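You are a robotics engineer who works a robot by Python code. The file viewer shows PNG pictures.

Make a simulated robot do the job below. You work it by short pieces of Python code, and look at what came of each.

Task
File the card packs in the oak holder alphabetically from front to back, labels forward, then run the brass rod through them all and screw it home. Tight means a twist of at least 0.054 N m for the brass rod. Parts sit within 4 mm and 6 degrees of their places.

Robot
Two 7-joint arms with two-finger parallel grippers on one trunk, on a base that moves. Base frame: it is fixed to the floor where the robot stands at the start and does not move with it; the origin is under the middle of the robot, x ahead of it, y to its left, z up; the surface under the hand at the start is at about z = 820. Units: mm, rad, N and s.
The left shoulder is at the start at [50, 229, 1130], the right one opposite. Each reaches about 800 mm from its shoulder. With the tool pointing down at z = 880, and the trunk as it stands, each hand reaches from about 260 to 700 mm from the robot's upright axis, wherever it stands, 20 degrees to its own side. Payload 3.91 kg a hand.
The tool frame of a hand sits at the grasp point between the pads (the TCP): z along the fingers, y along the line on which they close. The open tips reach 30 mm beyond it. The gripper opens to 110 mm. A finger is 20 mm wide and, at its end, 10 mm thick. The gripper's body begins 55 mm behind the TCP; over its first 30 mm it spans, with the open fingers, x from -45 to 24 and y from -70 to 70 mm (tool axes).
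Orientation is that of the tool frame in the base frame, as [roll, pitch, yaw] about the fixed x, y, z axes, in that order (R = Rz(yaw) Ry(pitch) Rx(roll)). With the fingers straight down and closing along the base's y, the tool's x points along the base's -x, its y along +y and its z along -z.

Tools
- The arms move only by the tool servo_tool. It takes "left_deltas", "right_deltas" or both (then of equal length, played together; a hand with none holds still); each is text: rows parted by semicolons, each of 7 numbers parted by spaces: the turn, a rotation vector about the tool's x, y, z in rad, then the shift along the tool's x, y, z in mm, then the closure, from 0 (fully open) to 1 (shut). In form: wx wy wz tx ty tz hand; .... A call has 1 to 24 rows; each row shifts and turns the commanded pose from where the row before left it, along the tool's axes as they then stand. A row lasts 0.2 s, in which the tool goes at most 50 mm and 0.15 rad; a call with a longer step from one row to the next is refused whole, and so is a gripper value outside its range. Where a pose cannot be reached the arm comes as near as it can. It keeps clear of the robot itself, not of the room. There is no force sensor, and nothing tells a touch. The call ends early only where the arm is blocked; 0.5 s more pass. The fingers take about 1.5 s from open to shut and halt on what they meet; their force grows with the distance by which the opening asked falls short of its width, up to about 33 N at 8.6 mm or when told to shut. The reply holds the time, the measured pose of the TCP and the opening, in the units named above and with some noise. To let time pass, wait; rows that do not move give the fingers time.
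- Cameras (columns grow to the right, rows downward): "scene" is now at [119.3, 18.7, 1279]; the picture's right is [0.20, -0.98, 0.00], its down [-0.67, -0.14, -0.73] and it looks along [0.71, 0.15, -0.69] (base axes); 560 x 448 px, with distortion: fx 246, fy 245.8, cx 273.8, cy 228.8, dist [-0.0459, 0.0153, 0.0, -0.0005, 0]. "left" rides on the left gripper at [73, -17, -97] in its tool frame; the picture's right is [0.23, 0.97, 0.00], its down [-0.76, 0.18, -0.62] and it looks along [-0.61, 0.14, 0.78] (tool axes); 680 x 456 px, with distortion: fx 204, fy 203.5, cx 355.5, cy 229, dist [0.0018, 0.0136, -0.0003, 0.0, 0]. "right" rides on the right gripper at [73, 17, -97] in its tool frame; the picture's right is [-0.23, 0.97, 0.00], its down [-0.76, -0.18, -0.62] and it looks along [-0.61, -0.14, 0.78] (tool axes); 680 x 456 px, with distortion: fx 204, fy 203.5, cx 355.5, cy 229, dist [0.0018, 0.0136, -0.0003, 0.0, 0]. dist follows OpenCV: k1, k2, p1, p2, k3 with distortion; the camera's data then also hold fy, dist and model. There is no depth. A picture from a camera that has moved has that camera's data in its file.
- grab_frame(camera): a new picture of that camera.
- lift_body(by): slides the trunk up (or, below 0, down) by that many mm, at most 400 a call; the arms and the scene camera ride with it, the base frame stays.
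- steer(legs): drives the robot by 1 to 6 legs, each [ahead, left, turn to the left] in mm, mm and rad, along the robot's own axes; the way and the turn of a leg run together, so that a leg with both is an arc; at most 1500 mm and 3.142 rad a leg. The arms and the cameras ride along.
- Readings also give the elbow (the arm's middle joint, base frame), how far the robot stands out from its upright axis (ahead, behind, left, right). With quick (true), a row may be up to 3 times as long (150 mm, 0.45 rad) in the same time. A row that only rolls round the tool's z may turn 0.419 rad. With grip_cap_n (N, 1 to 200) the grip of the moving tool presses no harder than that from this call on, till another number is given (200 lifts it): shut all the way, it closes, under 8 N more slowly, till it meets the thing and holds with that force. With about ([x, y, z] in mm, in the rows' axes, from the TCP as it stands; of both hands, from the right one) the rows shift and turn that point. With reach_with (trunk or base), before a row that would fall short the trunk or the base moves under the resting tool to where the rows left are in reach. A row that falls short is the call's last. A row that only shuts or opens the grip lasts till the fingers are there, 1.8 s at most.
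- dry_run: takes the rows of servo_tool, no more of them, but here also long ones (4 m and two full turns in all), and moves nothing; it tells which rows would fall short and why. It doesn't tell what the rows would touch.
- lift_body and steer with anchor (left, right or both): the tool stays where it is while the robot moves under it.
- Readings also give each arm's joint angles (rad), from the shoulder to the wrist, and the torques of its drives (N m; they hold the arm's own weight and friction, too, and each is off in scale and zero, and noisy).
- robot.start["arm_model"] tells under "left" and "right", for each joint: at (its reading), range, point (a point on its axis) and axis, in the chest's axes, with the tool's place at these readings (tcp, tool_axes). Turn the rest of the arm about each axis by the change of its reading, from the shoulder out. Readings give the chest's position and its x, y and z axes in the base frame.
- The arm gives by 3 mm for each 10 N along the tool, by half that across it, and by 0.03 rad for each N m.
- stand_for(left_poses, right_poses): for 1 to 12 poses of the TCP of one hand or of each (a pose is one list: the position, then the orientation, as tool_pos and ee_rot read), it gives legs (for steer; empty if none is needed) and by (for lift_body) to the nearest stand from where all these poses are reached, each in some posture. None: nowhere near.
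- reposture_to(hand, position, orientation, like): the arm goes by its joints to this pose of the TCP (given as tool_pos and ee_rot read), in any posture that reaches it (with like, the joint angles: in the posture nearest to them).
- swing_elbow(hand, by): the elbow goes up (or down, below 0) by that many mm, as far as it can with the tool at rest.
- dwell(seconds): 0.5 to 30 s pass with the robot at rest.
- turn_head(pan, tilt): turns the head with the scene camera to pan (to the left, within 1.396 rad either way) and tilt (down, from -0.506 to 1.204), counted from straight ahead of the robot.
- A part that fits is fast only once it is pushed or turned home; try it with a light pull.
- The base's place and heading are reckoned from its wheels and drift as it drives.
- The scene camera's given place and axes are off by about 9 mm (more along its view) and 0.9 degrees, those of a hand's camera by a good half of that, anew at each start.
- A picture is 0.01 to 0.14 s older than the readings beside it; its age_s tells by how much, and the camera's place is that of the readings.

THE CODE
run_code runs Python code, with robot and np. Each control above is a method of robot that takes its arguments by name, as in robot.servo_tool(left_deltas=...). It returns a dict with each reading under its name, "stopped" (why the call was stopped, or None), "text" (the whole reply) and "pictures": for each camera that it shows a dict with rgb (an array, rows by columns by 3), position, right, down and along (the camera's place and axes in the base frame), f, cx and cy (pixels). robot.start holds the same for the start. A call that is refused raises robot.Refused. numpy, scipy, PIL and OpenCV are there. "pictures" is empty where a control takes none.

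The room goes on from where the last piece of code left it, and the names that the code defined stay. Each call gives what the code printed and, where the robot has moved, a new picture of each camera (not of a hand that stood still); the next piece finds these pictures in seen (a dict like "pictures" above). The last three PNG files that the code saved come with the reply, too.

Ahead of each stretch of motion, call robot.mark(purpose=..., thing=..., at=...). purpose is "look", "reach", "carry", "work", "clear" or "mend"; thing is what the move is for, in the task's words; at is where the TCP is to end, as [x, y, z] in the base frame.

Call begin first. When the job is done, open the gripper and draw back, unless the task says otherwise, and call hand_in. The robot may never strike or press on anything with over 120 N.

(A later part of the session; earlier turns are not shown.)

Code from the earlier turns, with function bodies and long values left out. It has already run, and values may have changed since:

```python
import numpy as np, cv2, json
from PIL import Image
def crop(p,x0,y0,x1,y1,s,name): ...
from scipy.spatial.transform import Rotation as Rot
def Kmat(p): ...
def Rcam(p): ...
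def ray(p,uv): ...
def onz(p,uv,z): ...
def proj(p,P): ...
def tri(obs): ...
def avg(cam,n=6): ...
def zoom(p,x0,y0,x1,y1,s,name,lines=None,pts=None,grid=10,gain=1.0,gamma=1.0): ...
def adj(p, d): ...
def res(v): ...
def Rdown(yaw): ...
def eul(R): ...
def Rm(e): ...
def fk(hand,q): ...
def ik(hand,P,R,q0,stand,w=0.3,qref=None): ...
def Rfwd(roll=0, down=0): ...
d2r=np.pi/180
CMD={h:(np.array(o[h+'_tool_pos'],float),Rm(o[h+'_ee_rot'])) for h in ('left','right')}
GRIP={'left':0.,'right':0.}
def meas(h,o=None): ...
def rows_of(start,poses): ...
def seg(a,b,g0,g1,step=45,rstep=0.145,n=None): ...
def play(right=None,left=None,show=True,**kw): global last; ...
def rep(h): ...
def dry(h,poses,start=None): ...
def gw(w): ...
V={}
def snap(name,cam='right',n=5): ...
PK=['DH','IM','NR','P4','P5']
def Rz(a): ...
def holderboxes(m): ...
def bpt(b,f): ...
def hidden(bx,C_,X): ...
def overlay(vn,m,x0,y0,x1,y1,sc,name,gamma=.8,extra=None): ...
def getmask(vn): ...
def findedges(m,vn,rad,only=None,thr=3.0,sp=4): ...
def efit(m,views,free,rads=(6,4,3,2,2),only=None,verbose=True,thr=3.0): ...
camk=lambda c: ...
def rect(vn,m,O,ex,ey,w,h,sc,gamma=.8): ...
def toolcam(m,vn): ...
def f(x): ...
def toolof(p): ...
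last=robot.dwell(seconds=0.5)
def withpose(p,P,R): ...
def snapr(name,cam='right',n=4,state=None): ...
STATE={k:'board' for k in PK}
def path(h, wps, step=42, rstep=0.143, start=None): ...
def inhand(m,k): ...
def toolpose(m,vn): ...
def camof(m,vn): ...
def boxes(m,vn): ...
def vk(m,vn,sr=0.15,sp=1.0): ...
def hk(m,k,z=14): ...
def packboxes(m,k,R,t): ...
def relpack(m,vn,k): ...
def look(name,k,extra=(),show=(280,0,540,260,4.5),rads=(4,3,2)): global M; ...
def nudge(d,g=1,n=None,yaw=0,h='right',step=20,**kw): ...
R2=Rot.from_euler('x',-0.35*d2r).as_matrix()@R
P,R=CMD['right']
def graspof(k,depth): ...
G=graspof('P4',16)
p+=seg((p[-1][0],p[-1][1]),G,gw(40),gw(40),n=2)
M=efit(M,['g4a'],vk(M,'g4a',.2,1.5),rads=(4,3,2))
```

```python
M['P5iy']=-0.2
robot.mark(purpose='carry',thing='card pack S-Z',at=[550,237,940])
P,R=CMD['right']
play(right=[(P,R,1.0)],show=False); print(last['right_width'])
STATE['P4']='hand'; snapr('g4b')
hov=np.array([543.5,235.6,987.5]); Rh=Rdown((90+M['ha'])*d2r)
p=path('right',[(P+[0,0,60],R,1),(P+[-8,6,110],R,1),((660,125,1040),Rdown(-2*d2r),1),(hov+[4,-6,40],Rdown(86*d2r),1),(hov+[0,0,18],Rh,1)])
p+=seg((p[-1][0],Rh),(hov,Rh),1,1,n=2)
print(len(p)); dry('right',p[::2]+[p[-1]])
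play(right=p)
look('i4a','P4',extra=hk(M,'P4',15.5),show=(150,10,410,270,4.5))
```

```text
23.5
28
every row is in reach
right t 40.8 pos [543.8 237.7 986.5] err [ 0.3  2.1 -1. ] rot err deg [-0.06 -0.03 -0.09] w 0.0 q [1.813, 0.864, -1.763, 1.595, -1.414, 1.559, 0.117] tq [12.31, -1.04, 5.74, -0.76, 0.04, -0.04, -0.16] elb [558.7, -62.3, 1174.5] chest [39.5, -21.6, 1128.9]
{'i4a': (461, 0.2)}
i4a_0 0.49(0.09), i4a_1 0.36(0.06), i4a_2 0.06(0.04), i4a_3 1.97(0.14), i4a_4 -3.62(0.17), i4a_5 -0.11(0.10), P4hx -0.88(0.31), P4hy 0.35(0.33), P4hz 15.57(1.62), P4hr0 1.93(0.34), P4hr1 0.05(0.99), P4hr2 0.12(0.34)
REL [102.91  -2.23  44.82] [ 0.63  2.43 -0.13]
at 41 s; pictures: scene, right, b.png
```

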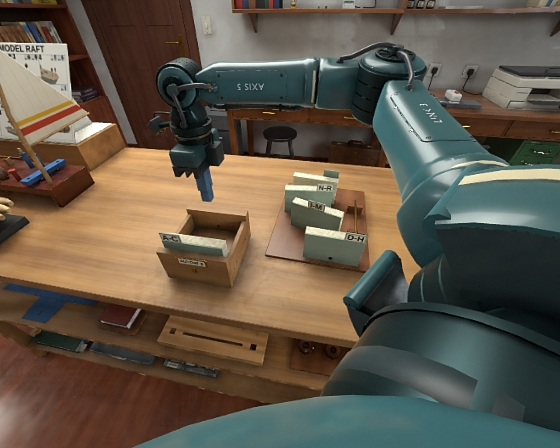

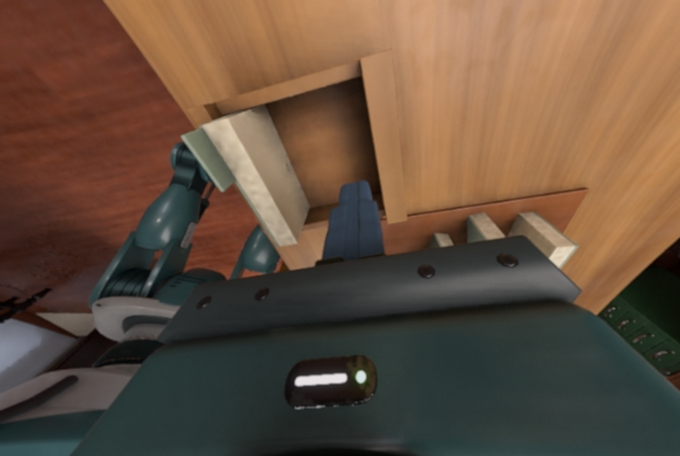

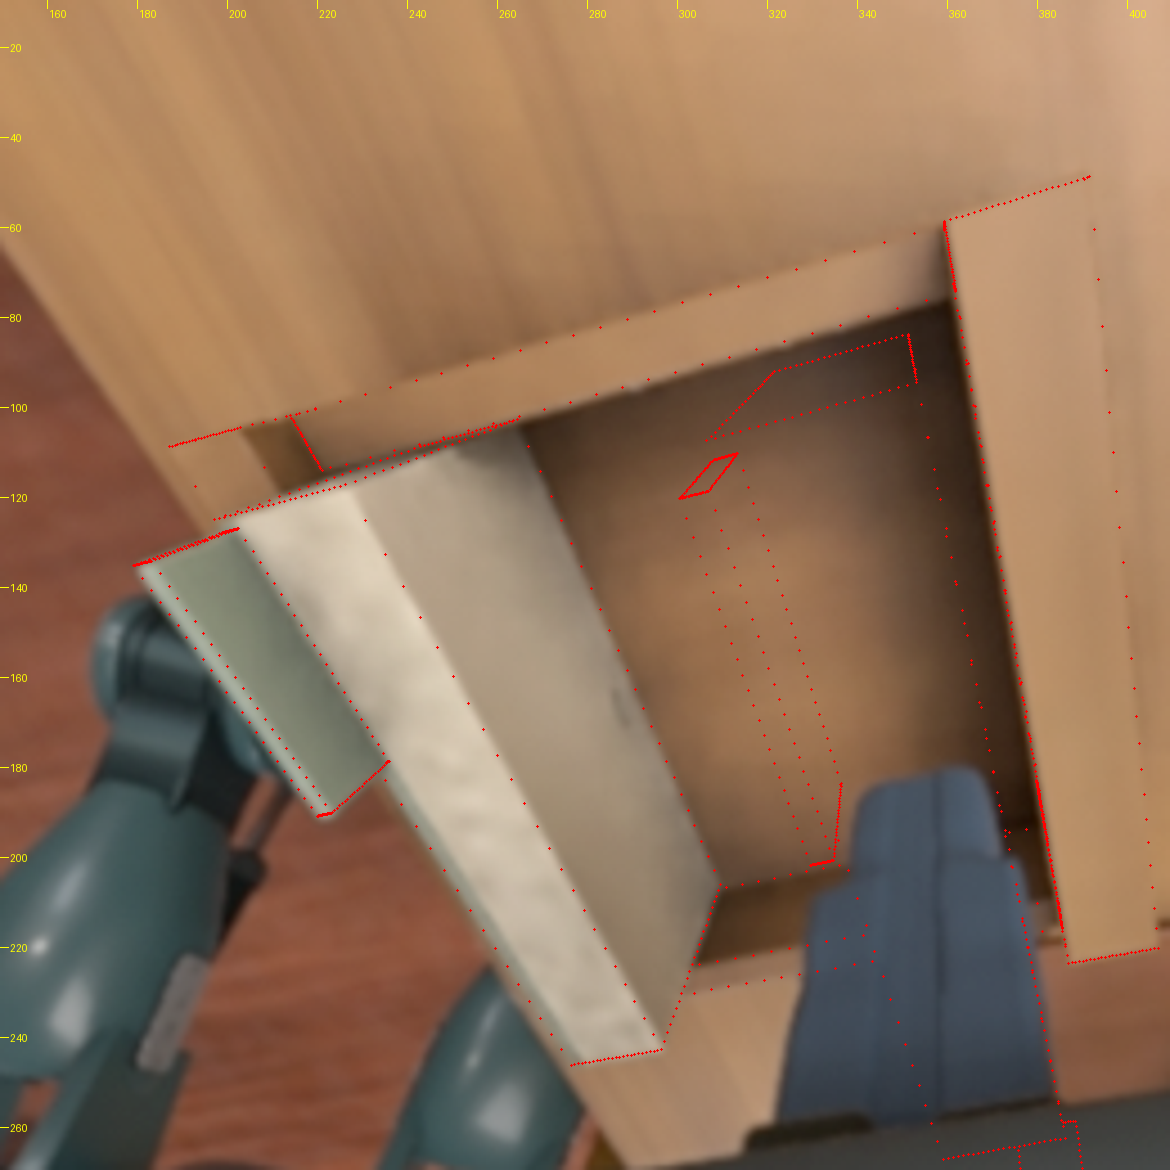

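```python
STATE['P4']='board'; V['i4a']['state']=dict(STATE); V['i4a'].pop('mask',None)
snapr('s4','scene',6)
overlay('s4',M,270,160,380,275,9,'a.png')
a=np.concatenate([V[k]['rgb'][60:270,270:440] for k in ('g5b','h5','g4b')],1)
Image.fromarray((255*(a/255.)**.7).astype(np.uint8)).resize((510*3,210*3),Image.BICUBIC).save('b.png')
for k in ('g5a','g5b','g4a','g4b'): print(k,V[k]['right_P'].round(1),V[k].get('read_P'),V[k]['right_w'])
```

```text
g5a [814.6 -54.2 916.9] [813.9 -54.8 918.2] 42.4
g5b [814.4 -54.2 916.9] [813.7 -54.8 918.2] 23.6
g4a [760.2  11.1 919.4] [759.   12.2 918.9] 40.4
g4b [760.3  11.2 919.4] [759.1  12.2 918.9] 23.5
at 41 s; pictures: a.png, b.png
```

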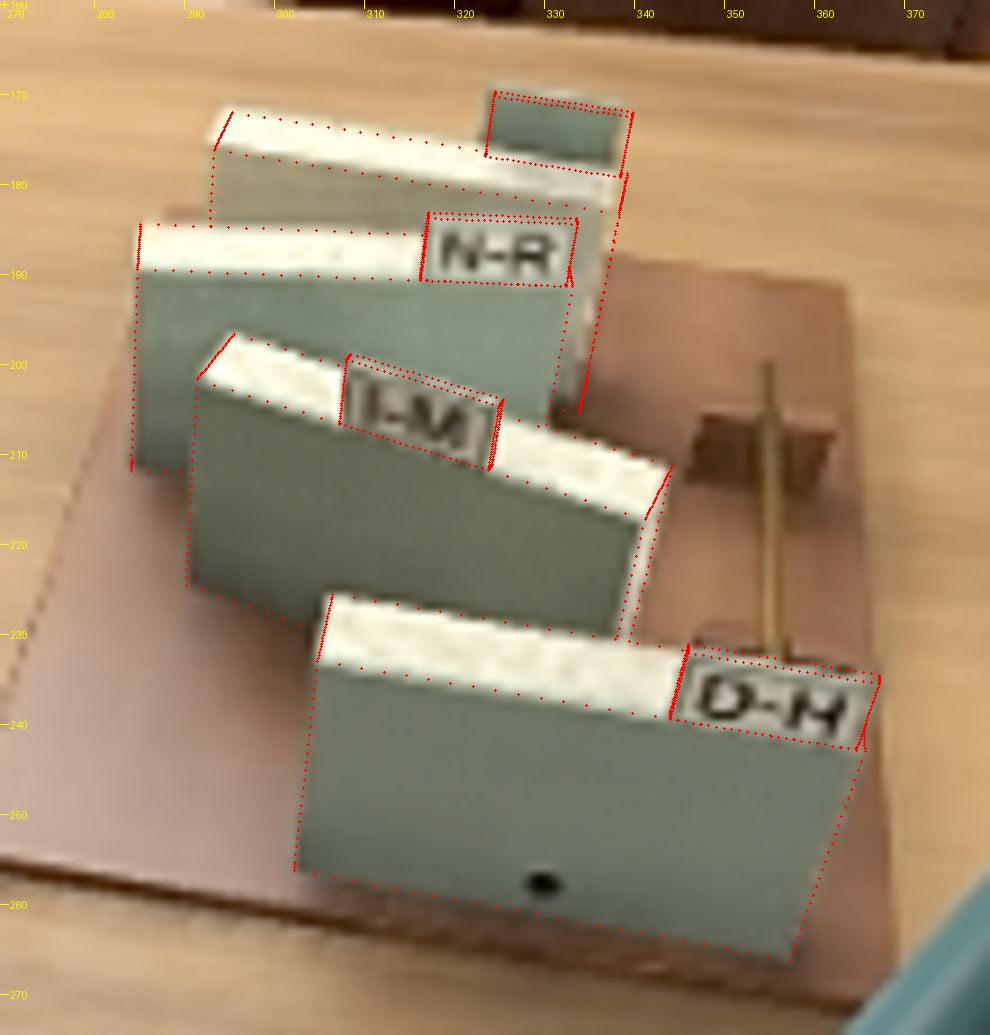

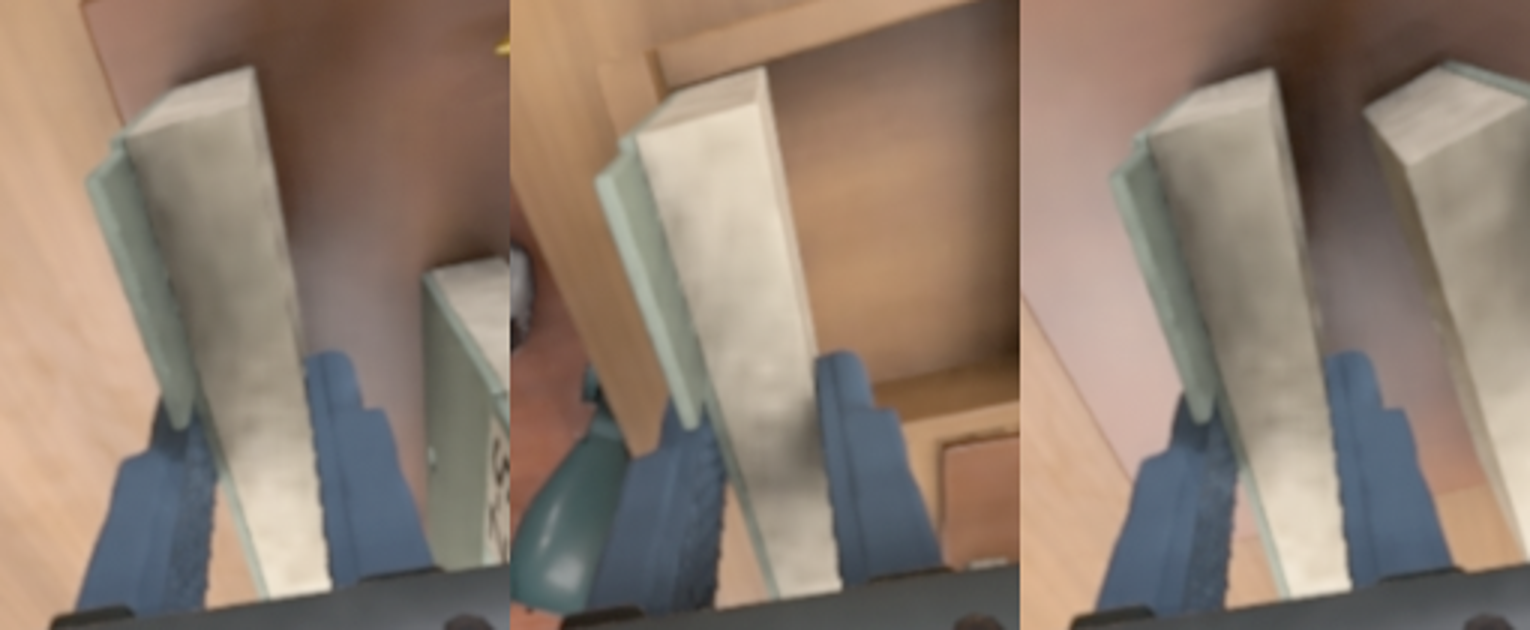

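```python
Mt=efit(M,['s4'],['P4x','P4y','P4a']+vk(M,'s4',.1,1),rads=(3,2),only=['P4','NR','IM','DH','H'])
P,R=CMD['right']
G=graspof('P4',19); G=(G[0]+[Mt['P4x']-M['P4x'],Mt['P4y']-M['P4y'],0],G[1]); print(G[0])
robot.mark(purpose='mend',thing='card pack S-Z',at=list(G[0].round()))
p=path('right',[((650,125,1000),Rdown(-4*d2r),gw(40)),(G[0]+[-10,6,72],Rz(6*d2r)@G[1],gw(40)),(G[0]+[0,0,42],G[1],gw(40))])
p+=seg((p[-1][0],p[-1][1]),G,gw(40),gw(40),n=2)
play(right=p)
snapr('g4c')
M.update({k:Mt[k] for k in ('P4x','P4y','P4a')})
M=efit(M,['g4c'],vk(M,'g4c',.2,1.5)+['P4x','P4y','P4a'],rads=(4,3,2)); overlay('g4c',M,260,40,520,260,4.5,'b.png')
print(toolpose(M,'g4c')[0],M['P4x'],M['P4y'])
```

```text
{'s4': (303, 0.17)}
P4x 763.73(0.69), P4y 13.70(0.51), P4a 173.44(0.88), s4_0 -0.01(0.05), s4_1 0.00(0.06), s4_2 -0.04(0.05), s4_3 0.11(0.48), s4_4 0.05(0.68), s4_5 0.02(0.58)
[762.73213802  13.20428743 915.04301808]
right t 46.8 pos [762.4  14.4 914.5] err [-0.3  1.2 -0.5] rot err deg [ 0.15  0.25 -0.  ] w 40.8 q [1.759, 1.309, -1.915, 1.215, -1.464, 1.436, 2.55] tq [9.03, -1.33, 5.28, -0.13, -0.05, 0.02, -0.14] elb [555.7, -197.3, 1143.1] chest [38.8, -21.4, 1131.6]
{'g4c': (626, 0.51)}
g4c_0 -0.43(0.05), g4c_1 -0.43(0.07), g4c_2 -0.22(0.02), g4c_3 1.52(0.08), g4c_4 -1.83(0.08), g4c_5 2.00(0.23), P4x 764.99(0.18), P4y 12.43(0.18), P4a 174.86(0.14)
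[762.46870732  13.39075492 918.4043111 ] 764.9935879253896 12.434305438042564
at 47 s; pictures: scene, right, b.png
```

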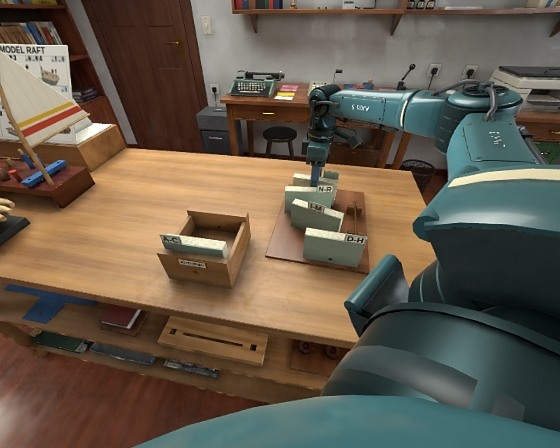

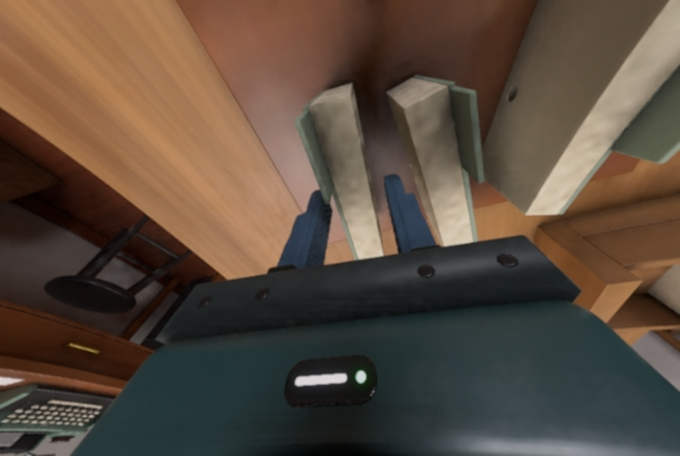

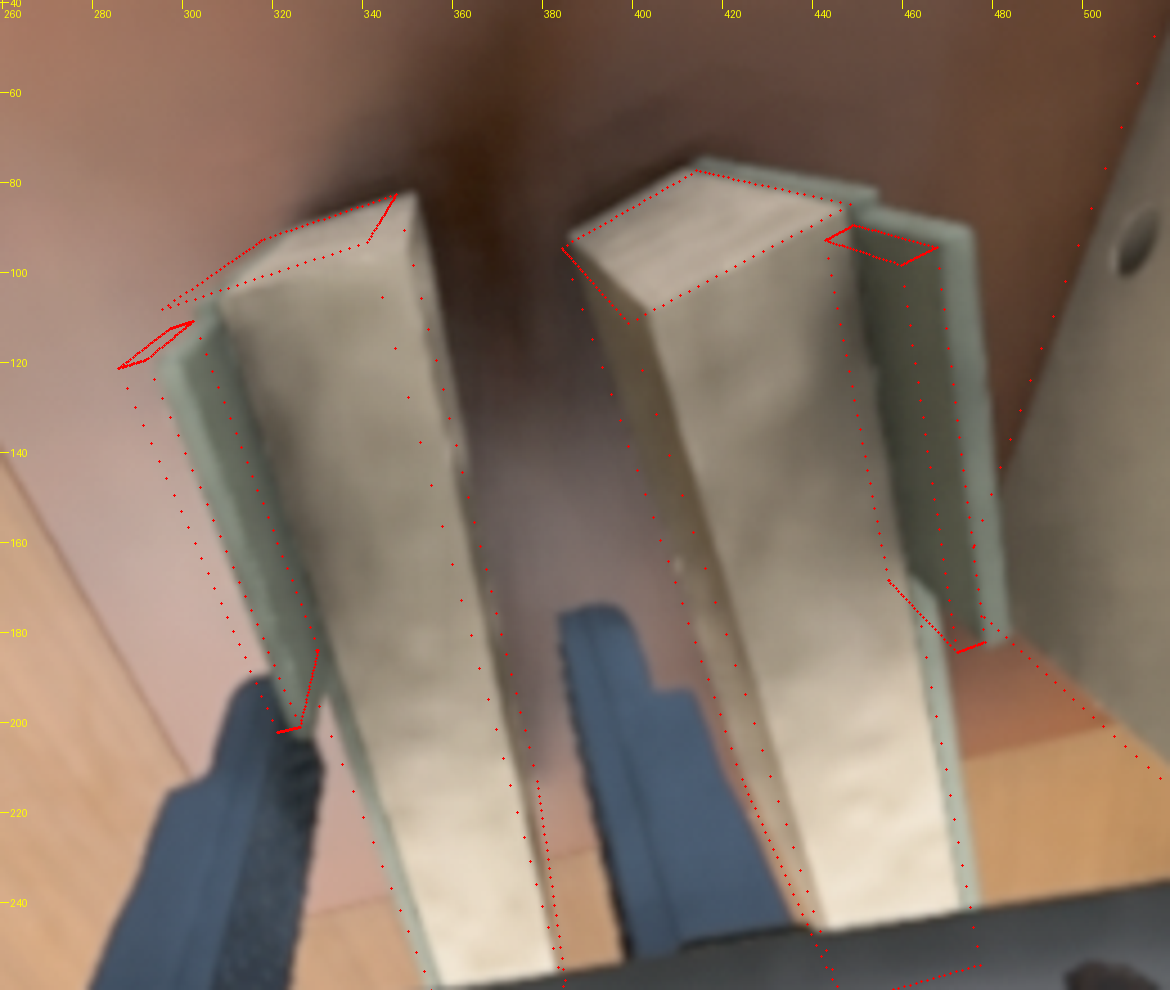

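```python
def snapr(name,cam='right',n=4,state=None):
    q=snap(name,cam,n)
    if cam!='scene':
        Pc,Rc=toolof(q); Pr,Rr=meas(cam); q['cam_P']=Pc; q['read_P']=Pr
        q=withpose(q,.75*Pr+.25*Pc,Rot.from_matrix([Rr,Rr,Rr,Rc]).mean().as_matrix()); V[name]=q
    q['state']=dict(state if state is not None else STATE); return q
robot.mark(purpose='carry',thing='card pack S-Z',at=[550,237,937])
P,R=CMD['right']
play(right=[(P,R,1.0)],show=False); print(last['right_width'],last['time_s'])
STATE['P4']='hand'; snapr('g4d')
play(right=[(P+[0,0,z],R,1.0) for z in (2,7,16,30,50,72)])
snapr('g4e')
a=np.concatenate([V[k]['rgb'][60:270,270:440] for k in ('g4b','g4d','g4e')],1)
Image.fromarray((255*(a/255.)**.7).astype(np.uint8)).resize((510*3,210*3),Image.BICUBIC).save('b.png')
```

```text
23.3 47.5
right t 49.1 pos [763.9  14.1 988.7] err [1.2 0.9 1.7] rot err deg [ 0.13  0.13 -0.  ] w 23.4 q [1.881, 1.304, -1.834, 1.197, -1.506, 1.635, 2.545] tq [8.75, -3.31, 5.55, -0.42, -0.01, -0.09, -0.19] elb [553.9, -197.8, 1155.7] chest [39.0, -21.4, 1131.5]
at 49 s; pictures: scene, right, b.png
```

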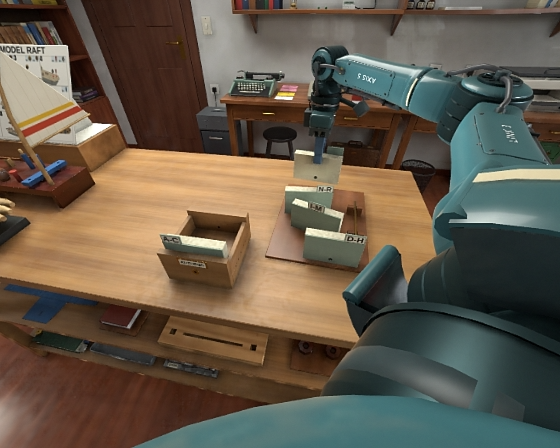

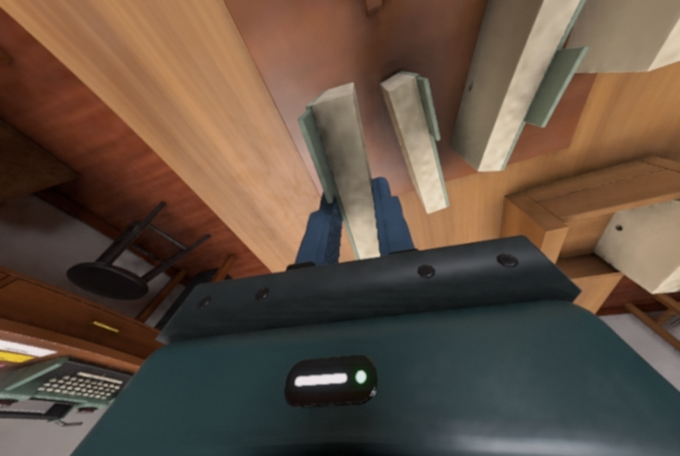

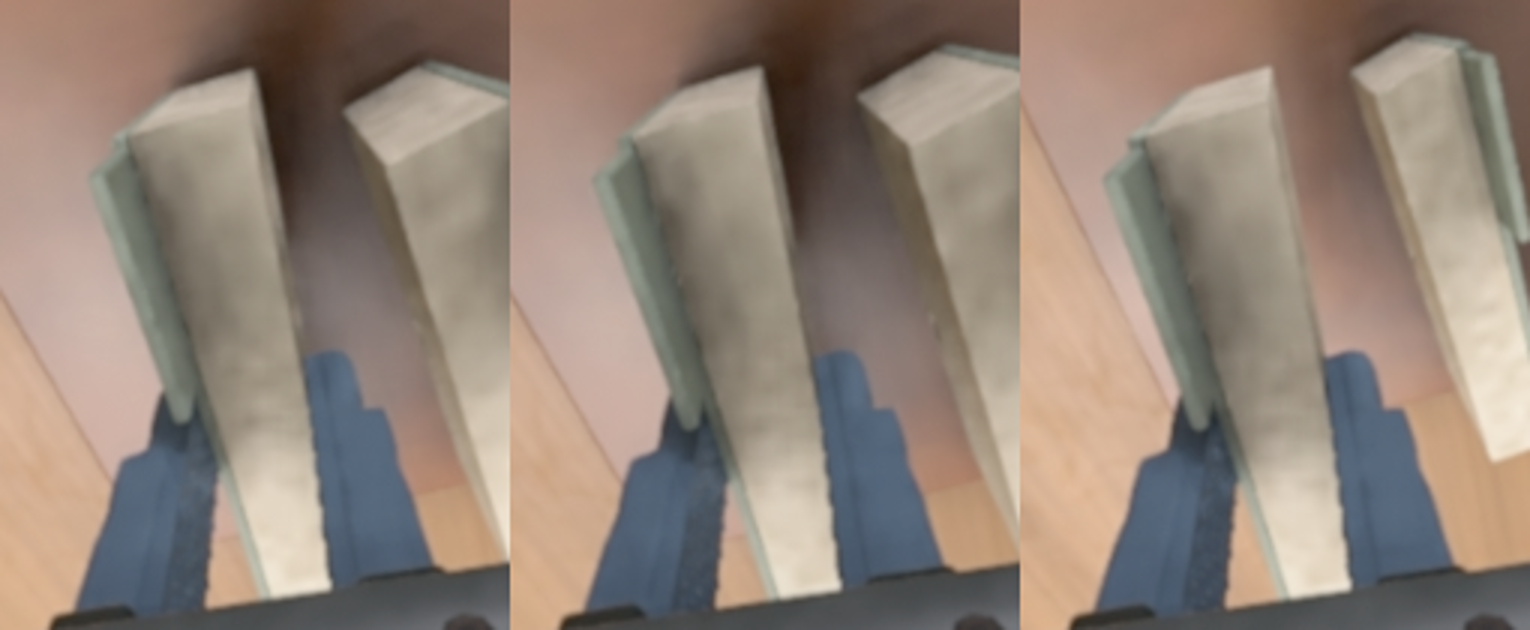

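```python
P,R=CMD['right']
hov=np.array([543.5,235.6,984.]); Rh=Rdown((90+M['ha'])*d2r)
p=path('right',[(P+[-3,2,36],R,1),((660,125,1038),Rdown(-2*d2r),1),(hov+[4,-6,40],Rdown(86*d2r),1),(hov+[0,0,22],Rh,1)])
print(len(p))
p+=seg((p[-1][0],Rh),(hov,Rh),1,1,n=2)
play(right=p)
for k in list(M):
    if k.startswith('P4h'): del M[k]
if last['right_width']>20: look('i4b','P4',extra=hk(M,'P4',12.5),show=(150,10,410,270,4.5))
```

```text
24
right t 55.1 pos [547.  235.9 983.8] err [ 3.5  0.3 -0.2] rot err deg [ 0.11 -0.09 -0.03] w 23.4 q [1.812, 0.866, -1.772, 1.595, -1.419, 1.55, 0.117] tq [13.15, -0.19, 6.42, -0.95, 0.0, -0.11, -0.17] elb [556.5, -65.4, 1177.1] chest [38.2, -21.8, 1128.6]
{'i4b': (477, 0.15)}
i4b_0 0.28(0.12), i4b_1 0.01(0.06), i4b_2 0.06(0.05), i4b_3 0.26(0.15), i4b_4 -1.58(0.21), i4b_5 -0.69(0.11), P4hx 0.03(0.06), P4hy -0.07(0.09), P4hz 14.72(0.35), P4hr0 -0.24(0.09), P4hr1 0.17(0.09), P4hr2 0.05(0.08)
REL [107.27  -1.18  42.83] [ 0.58 -0.31 -0.06]
at 55 s; pictures: scene, right, b.png
```

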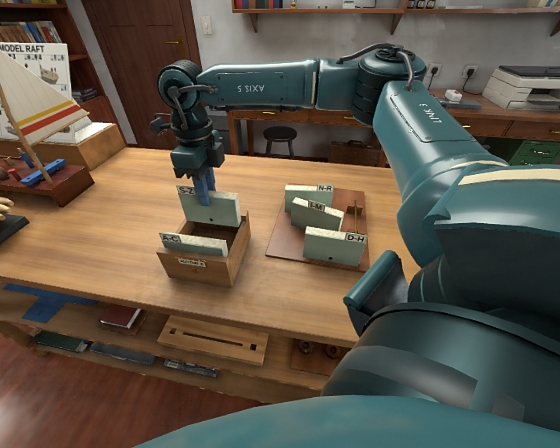

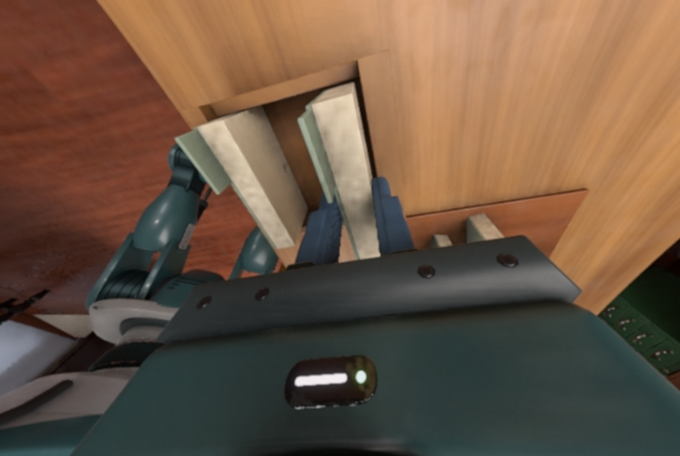

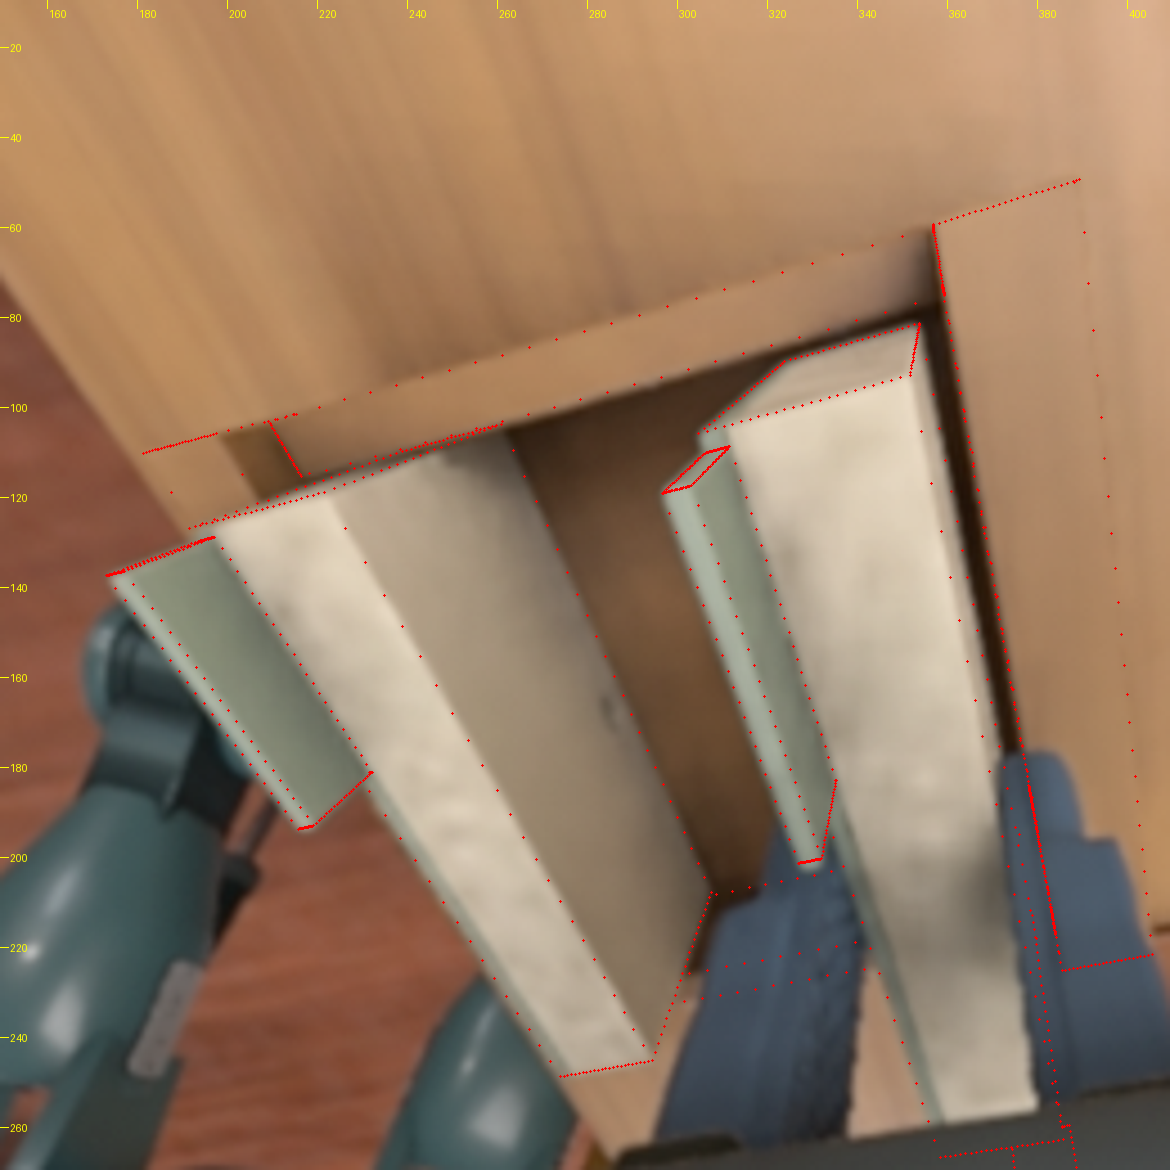

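```python
P,R=CMD['right']; R2=Rot.from_euler('x',-0.35*d2r).as_matrix()@R
p=[(P+[1.0,1.9,0],R2,1),(P+[1.5,1.9,-2],R2,1),(P+[1.8,1.9,-7],R2,1)]+seg((P+[1.8,1.9,-7],R2),(P+[2.5,1.9,-35],R2),1,1,n=3)+[(P+[4.0,1.9,-39],R2,1),(P+[5.0,1.9,-40.5],R2,1)]
play(right=p)
look('i4c','P4',extra=hk(M,'P4',14.7),show=(150,10,410,270,4.5))
```

```text
right t 57.0 pos [550.1 239.4 942.5] err [ 1.6  1.9 -1. ] rot err deg [ 0.12 -0.2  -0.14] w 23.4 q [1.737, 0.855, -1.792, 1.578, -1.464, 1.48, 0.11] tq [13.12, -0.84, 6.54, -0.8, -0.04, -0.12, -0.21] elb [560.6, -58.0, 1160.8] chest [38.2, -21.9, 1128.6]
{'i4c': (418, 0.15)}
i4c_0 -0.05(0.07), i4c_1 -0.18(0.08), i4c_2 0.35(0.05), i4c_3 0.01(0.10), i4c_4 -1.45(0.11), i4c_5 0.50(0.12), P4hx 0.01(0.06), P4hy 0.16(0.10), P4hz 13.90(0.40), P4hr0 -0.76(0.09), P4hr1 -0.80(0.32), P4hr2 -0.06(0.10)
REL [ 1.1175e+02 -8.0000e-02  3.8700e+00] [-1.09 -1.13  0.23]
at 57 s; pictures: scene, right, b.png
```

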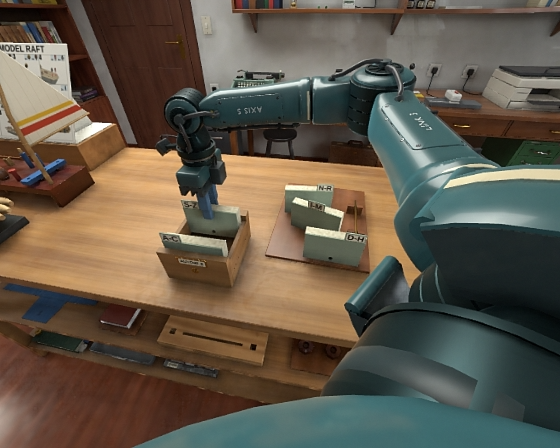

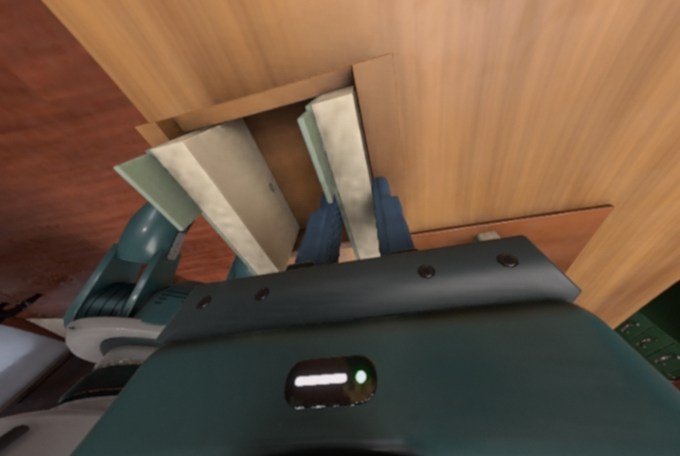

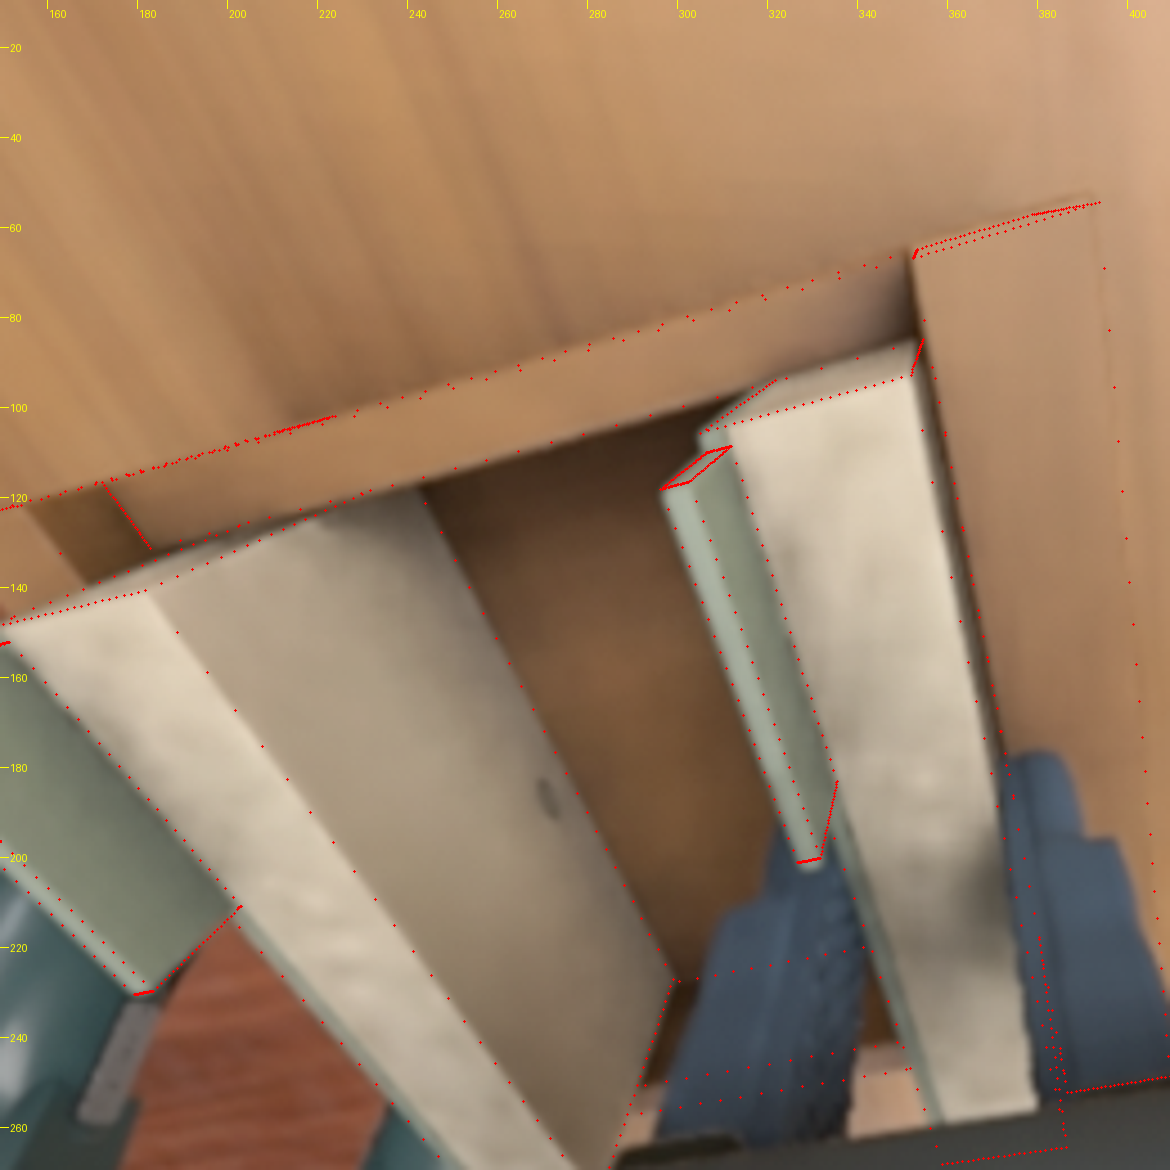

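```python
M.update(P4hx=.03,P4hy=-.07,P4hz=14.7,P4hr0=-.24,P4hr1=.17,P4hr2=.05)
t,r_=relpack(M,'i4c','P4'); print(t,r_)
nudge([112.3-t[0]+0.4,-0.8*t[1],-t[2]+0.5],n=2)
look('i4d','P4',show=(150,10,410,270,4.5))
```

```text
[110.84189212   1.20663577   3.045153  ] [-0.1189214  -0.61400372  0.12483882]
right t 57.7 pos [551.2 238.7 941.8] err [0.8 2.2 0.8] rot err deg [ 0.12 -0.09 -0.03] w 23.4 q [1.733, 0.859, -1.794, 1.578, -1.468, 1.477, 0.105] tq [12.67, 0.58, 6.23, -0.8, -0.04, -0.08, -0.18] elb [560.6, -58.3, 1160.0] chest [38.1, -21.7, 1128.6]
{'i4d': (367, 0.18)}
i4d_0 -0.04(0.06), i4d_1 -0.28(0.08), i4d_2 0.34(0.04), i4d_3 0.77(0.14), i4d_4 -0.90(0.10), i4d_5 -0.68(0.13)
REL [112.53   0.97   1.04] [-0.09 -0.63  0.23]
at 58 s; pictures: scene, b.png
```

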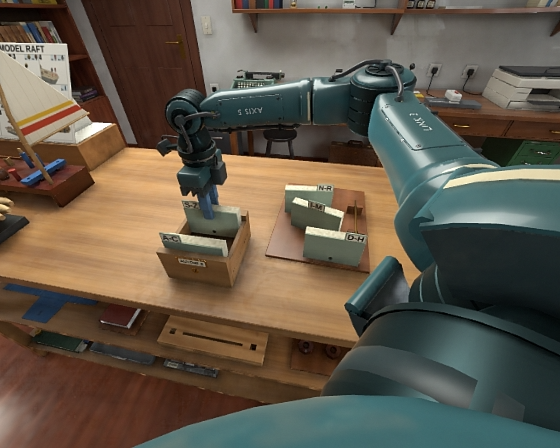

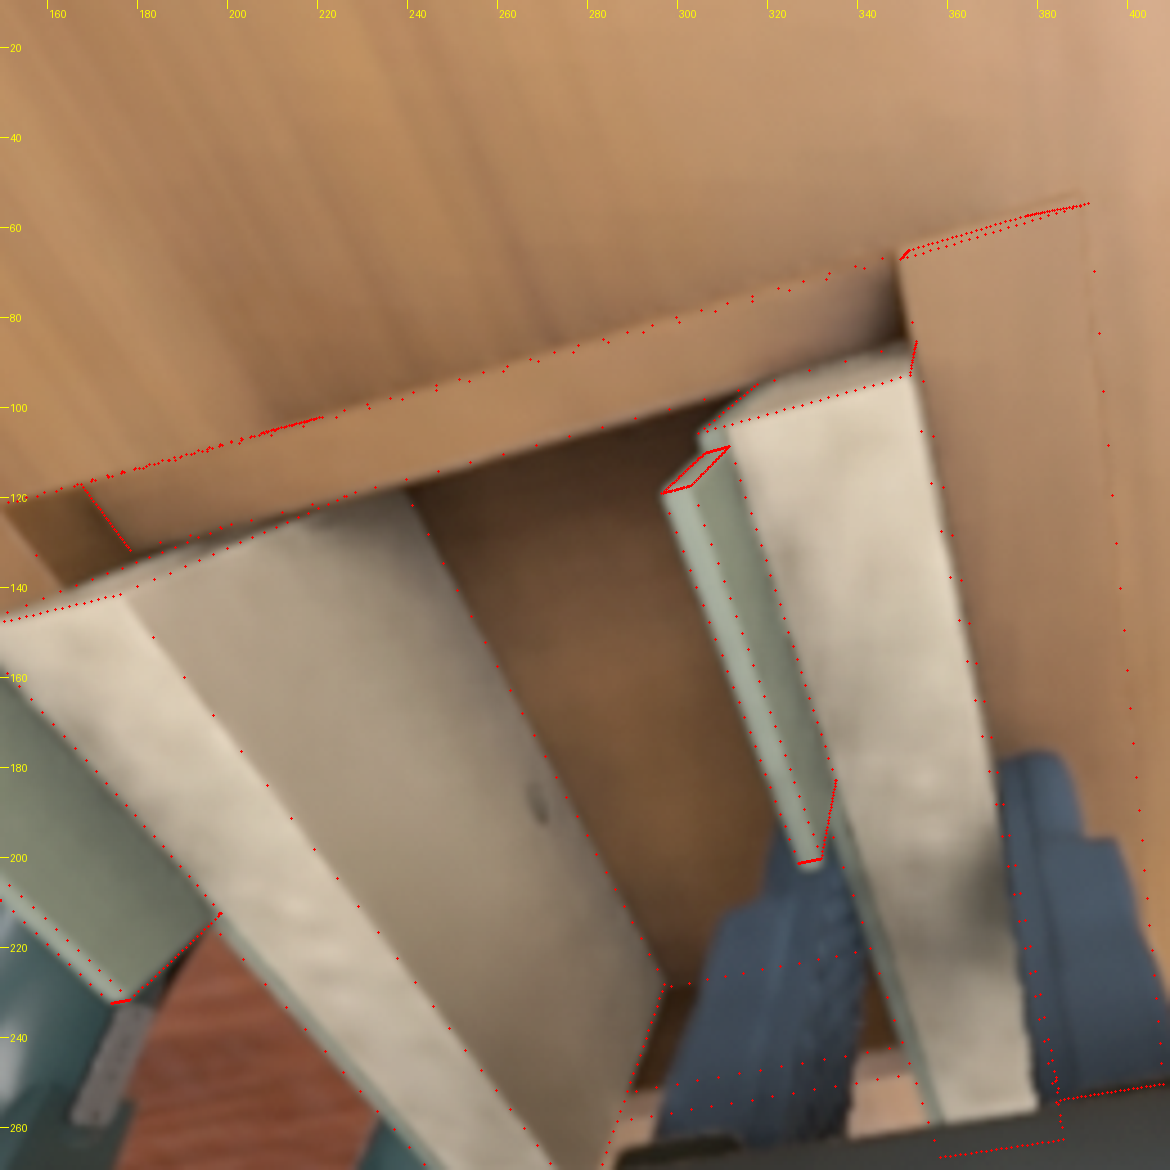

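```python
def release(k,ix,iy,w=36,name=None):
    P,R=CMD['right']
    robot.mark(purpose='clear',thing='card pack '+NAME[k],at=list((P+[0,0,45]).round()))
    play(right=[(P,R,gw(w))],show=False)
    STATE[k]='in'; M.update({k+'ix':ix,k+'iy':iy,k+'ia':0})
    snapr(name or 'rel'+k)
NAME={'P5':'A-C','P4':'S-Z','DH':'D-H','IM':'I-M','NR':'N-R'}
def reachpack(k,depth,up=40):
    global M
    P,R=CMD['right']; G=graspof(k,depth)
    robot.mark(purpose='reach',thing='card pack '+NAME[k],at=list(G[0].round()))
    mid=(P+G[0])/2; mid[2]=995
    Rmid=R@Rot.from_rotvec(Rot.from_matrix(R.T@G[1]).as_rotvec()/2).as_matrix()
    a=P.copy();a[2]=985
    p=path('right',[(a,R,gw(38)),(mid,Rmid,gw(40)),(G[0]+[0,8,62],G[1],gw(40)),(G[0]+[0,0,34],G[1],gw(40))])
    p+=seg((p[-1][0],p[-1][1]),G,gw(40),gw(40),n=2)
    print(len(p)); play(right=p)
    vn='g'+k; snapr(vn)
    M=efit(M,[vn],vk(M,vn,.2,1.5),rads=(5,4,3,2)); overlay(vn,M,260,40,520,260,4.5,'b.png')
    Pt,Rt=toolpose(M,vn); top=Rt.T@(np.array([M[k+'x'],M[k+'y'],M['zb']+M['ph']])-Pt); print('pack top in tool',top.round(2),'cam',V[vn]['cam_P'].round(1),'fit',Pt.round(1))
release('P4',112.2,0.9)
reachpack('DH',18.5)
vn='relP4'; M=efit(M,[vn],vk(M,vn,.2,1.5)+['P4ix','P4iy','P4ia','P5ix','P5iy','P5ia'],rads=(3,2),only=['H','P5','P4']); overlay(vn,M,110,40,420,280,4,'a.png')
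```

```text
12
right t 61.0 pos [538.6 -38.1 916.8] err [0.2 0.5 1.3] rot err deg [ 0.05 -0.09 -0.22] w 40.4 q [1.799, 1.827, -1.847, 2.272, -1.653, 1.567, -0.08] tq [2.27, -1.19, 5.12, 0.78, -0.01, -0.01, -0.19] elb [472.4, -331.5, 1108.1] chest [36.7, -20.8, 1127.1]
{'gDH': (575, 0.17)}
gDH_0 -0.09(0.04), gDH_1 -0.06(0.02), gDH_2 -0.09(0.02), gDH_3 -0.02(0.03), gDH_4 -0.76(0.05), gDH_5 -0.12(0.06)
pack top in tool [ 0.86  0.7  12.58] cam [538.6 -38.3 916.6] fit [538.6 -38.9 916.6]
{'relP4': (318, 0.17)}
relP4_0 -0.03(0.10), relP4_1 0.10(0.12), relP4_2 0.46(0.06), relP4_3 1.84(0.23), relP4_4 -0.30(0.12), relP4_5 -1.14(0.18), P4ix 112.78(0.22), P4iy 1.27(0.13), P4ia 0.22(0.10), P5ix 15.87(0.18), P5iy -0.05(0.10), P5ia 0.41(0.18)
at 61 s; pictures: scene, right, b.png, a.png
```

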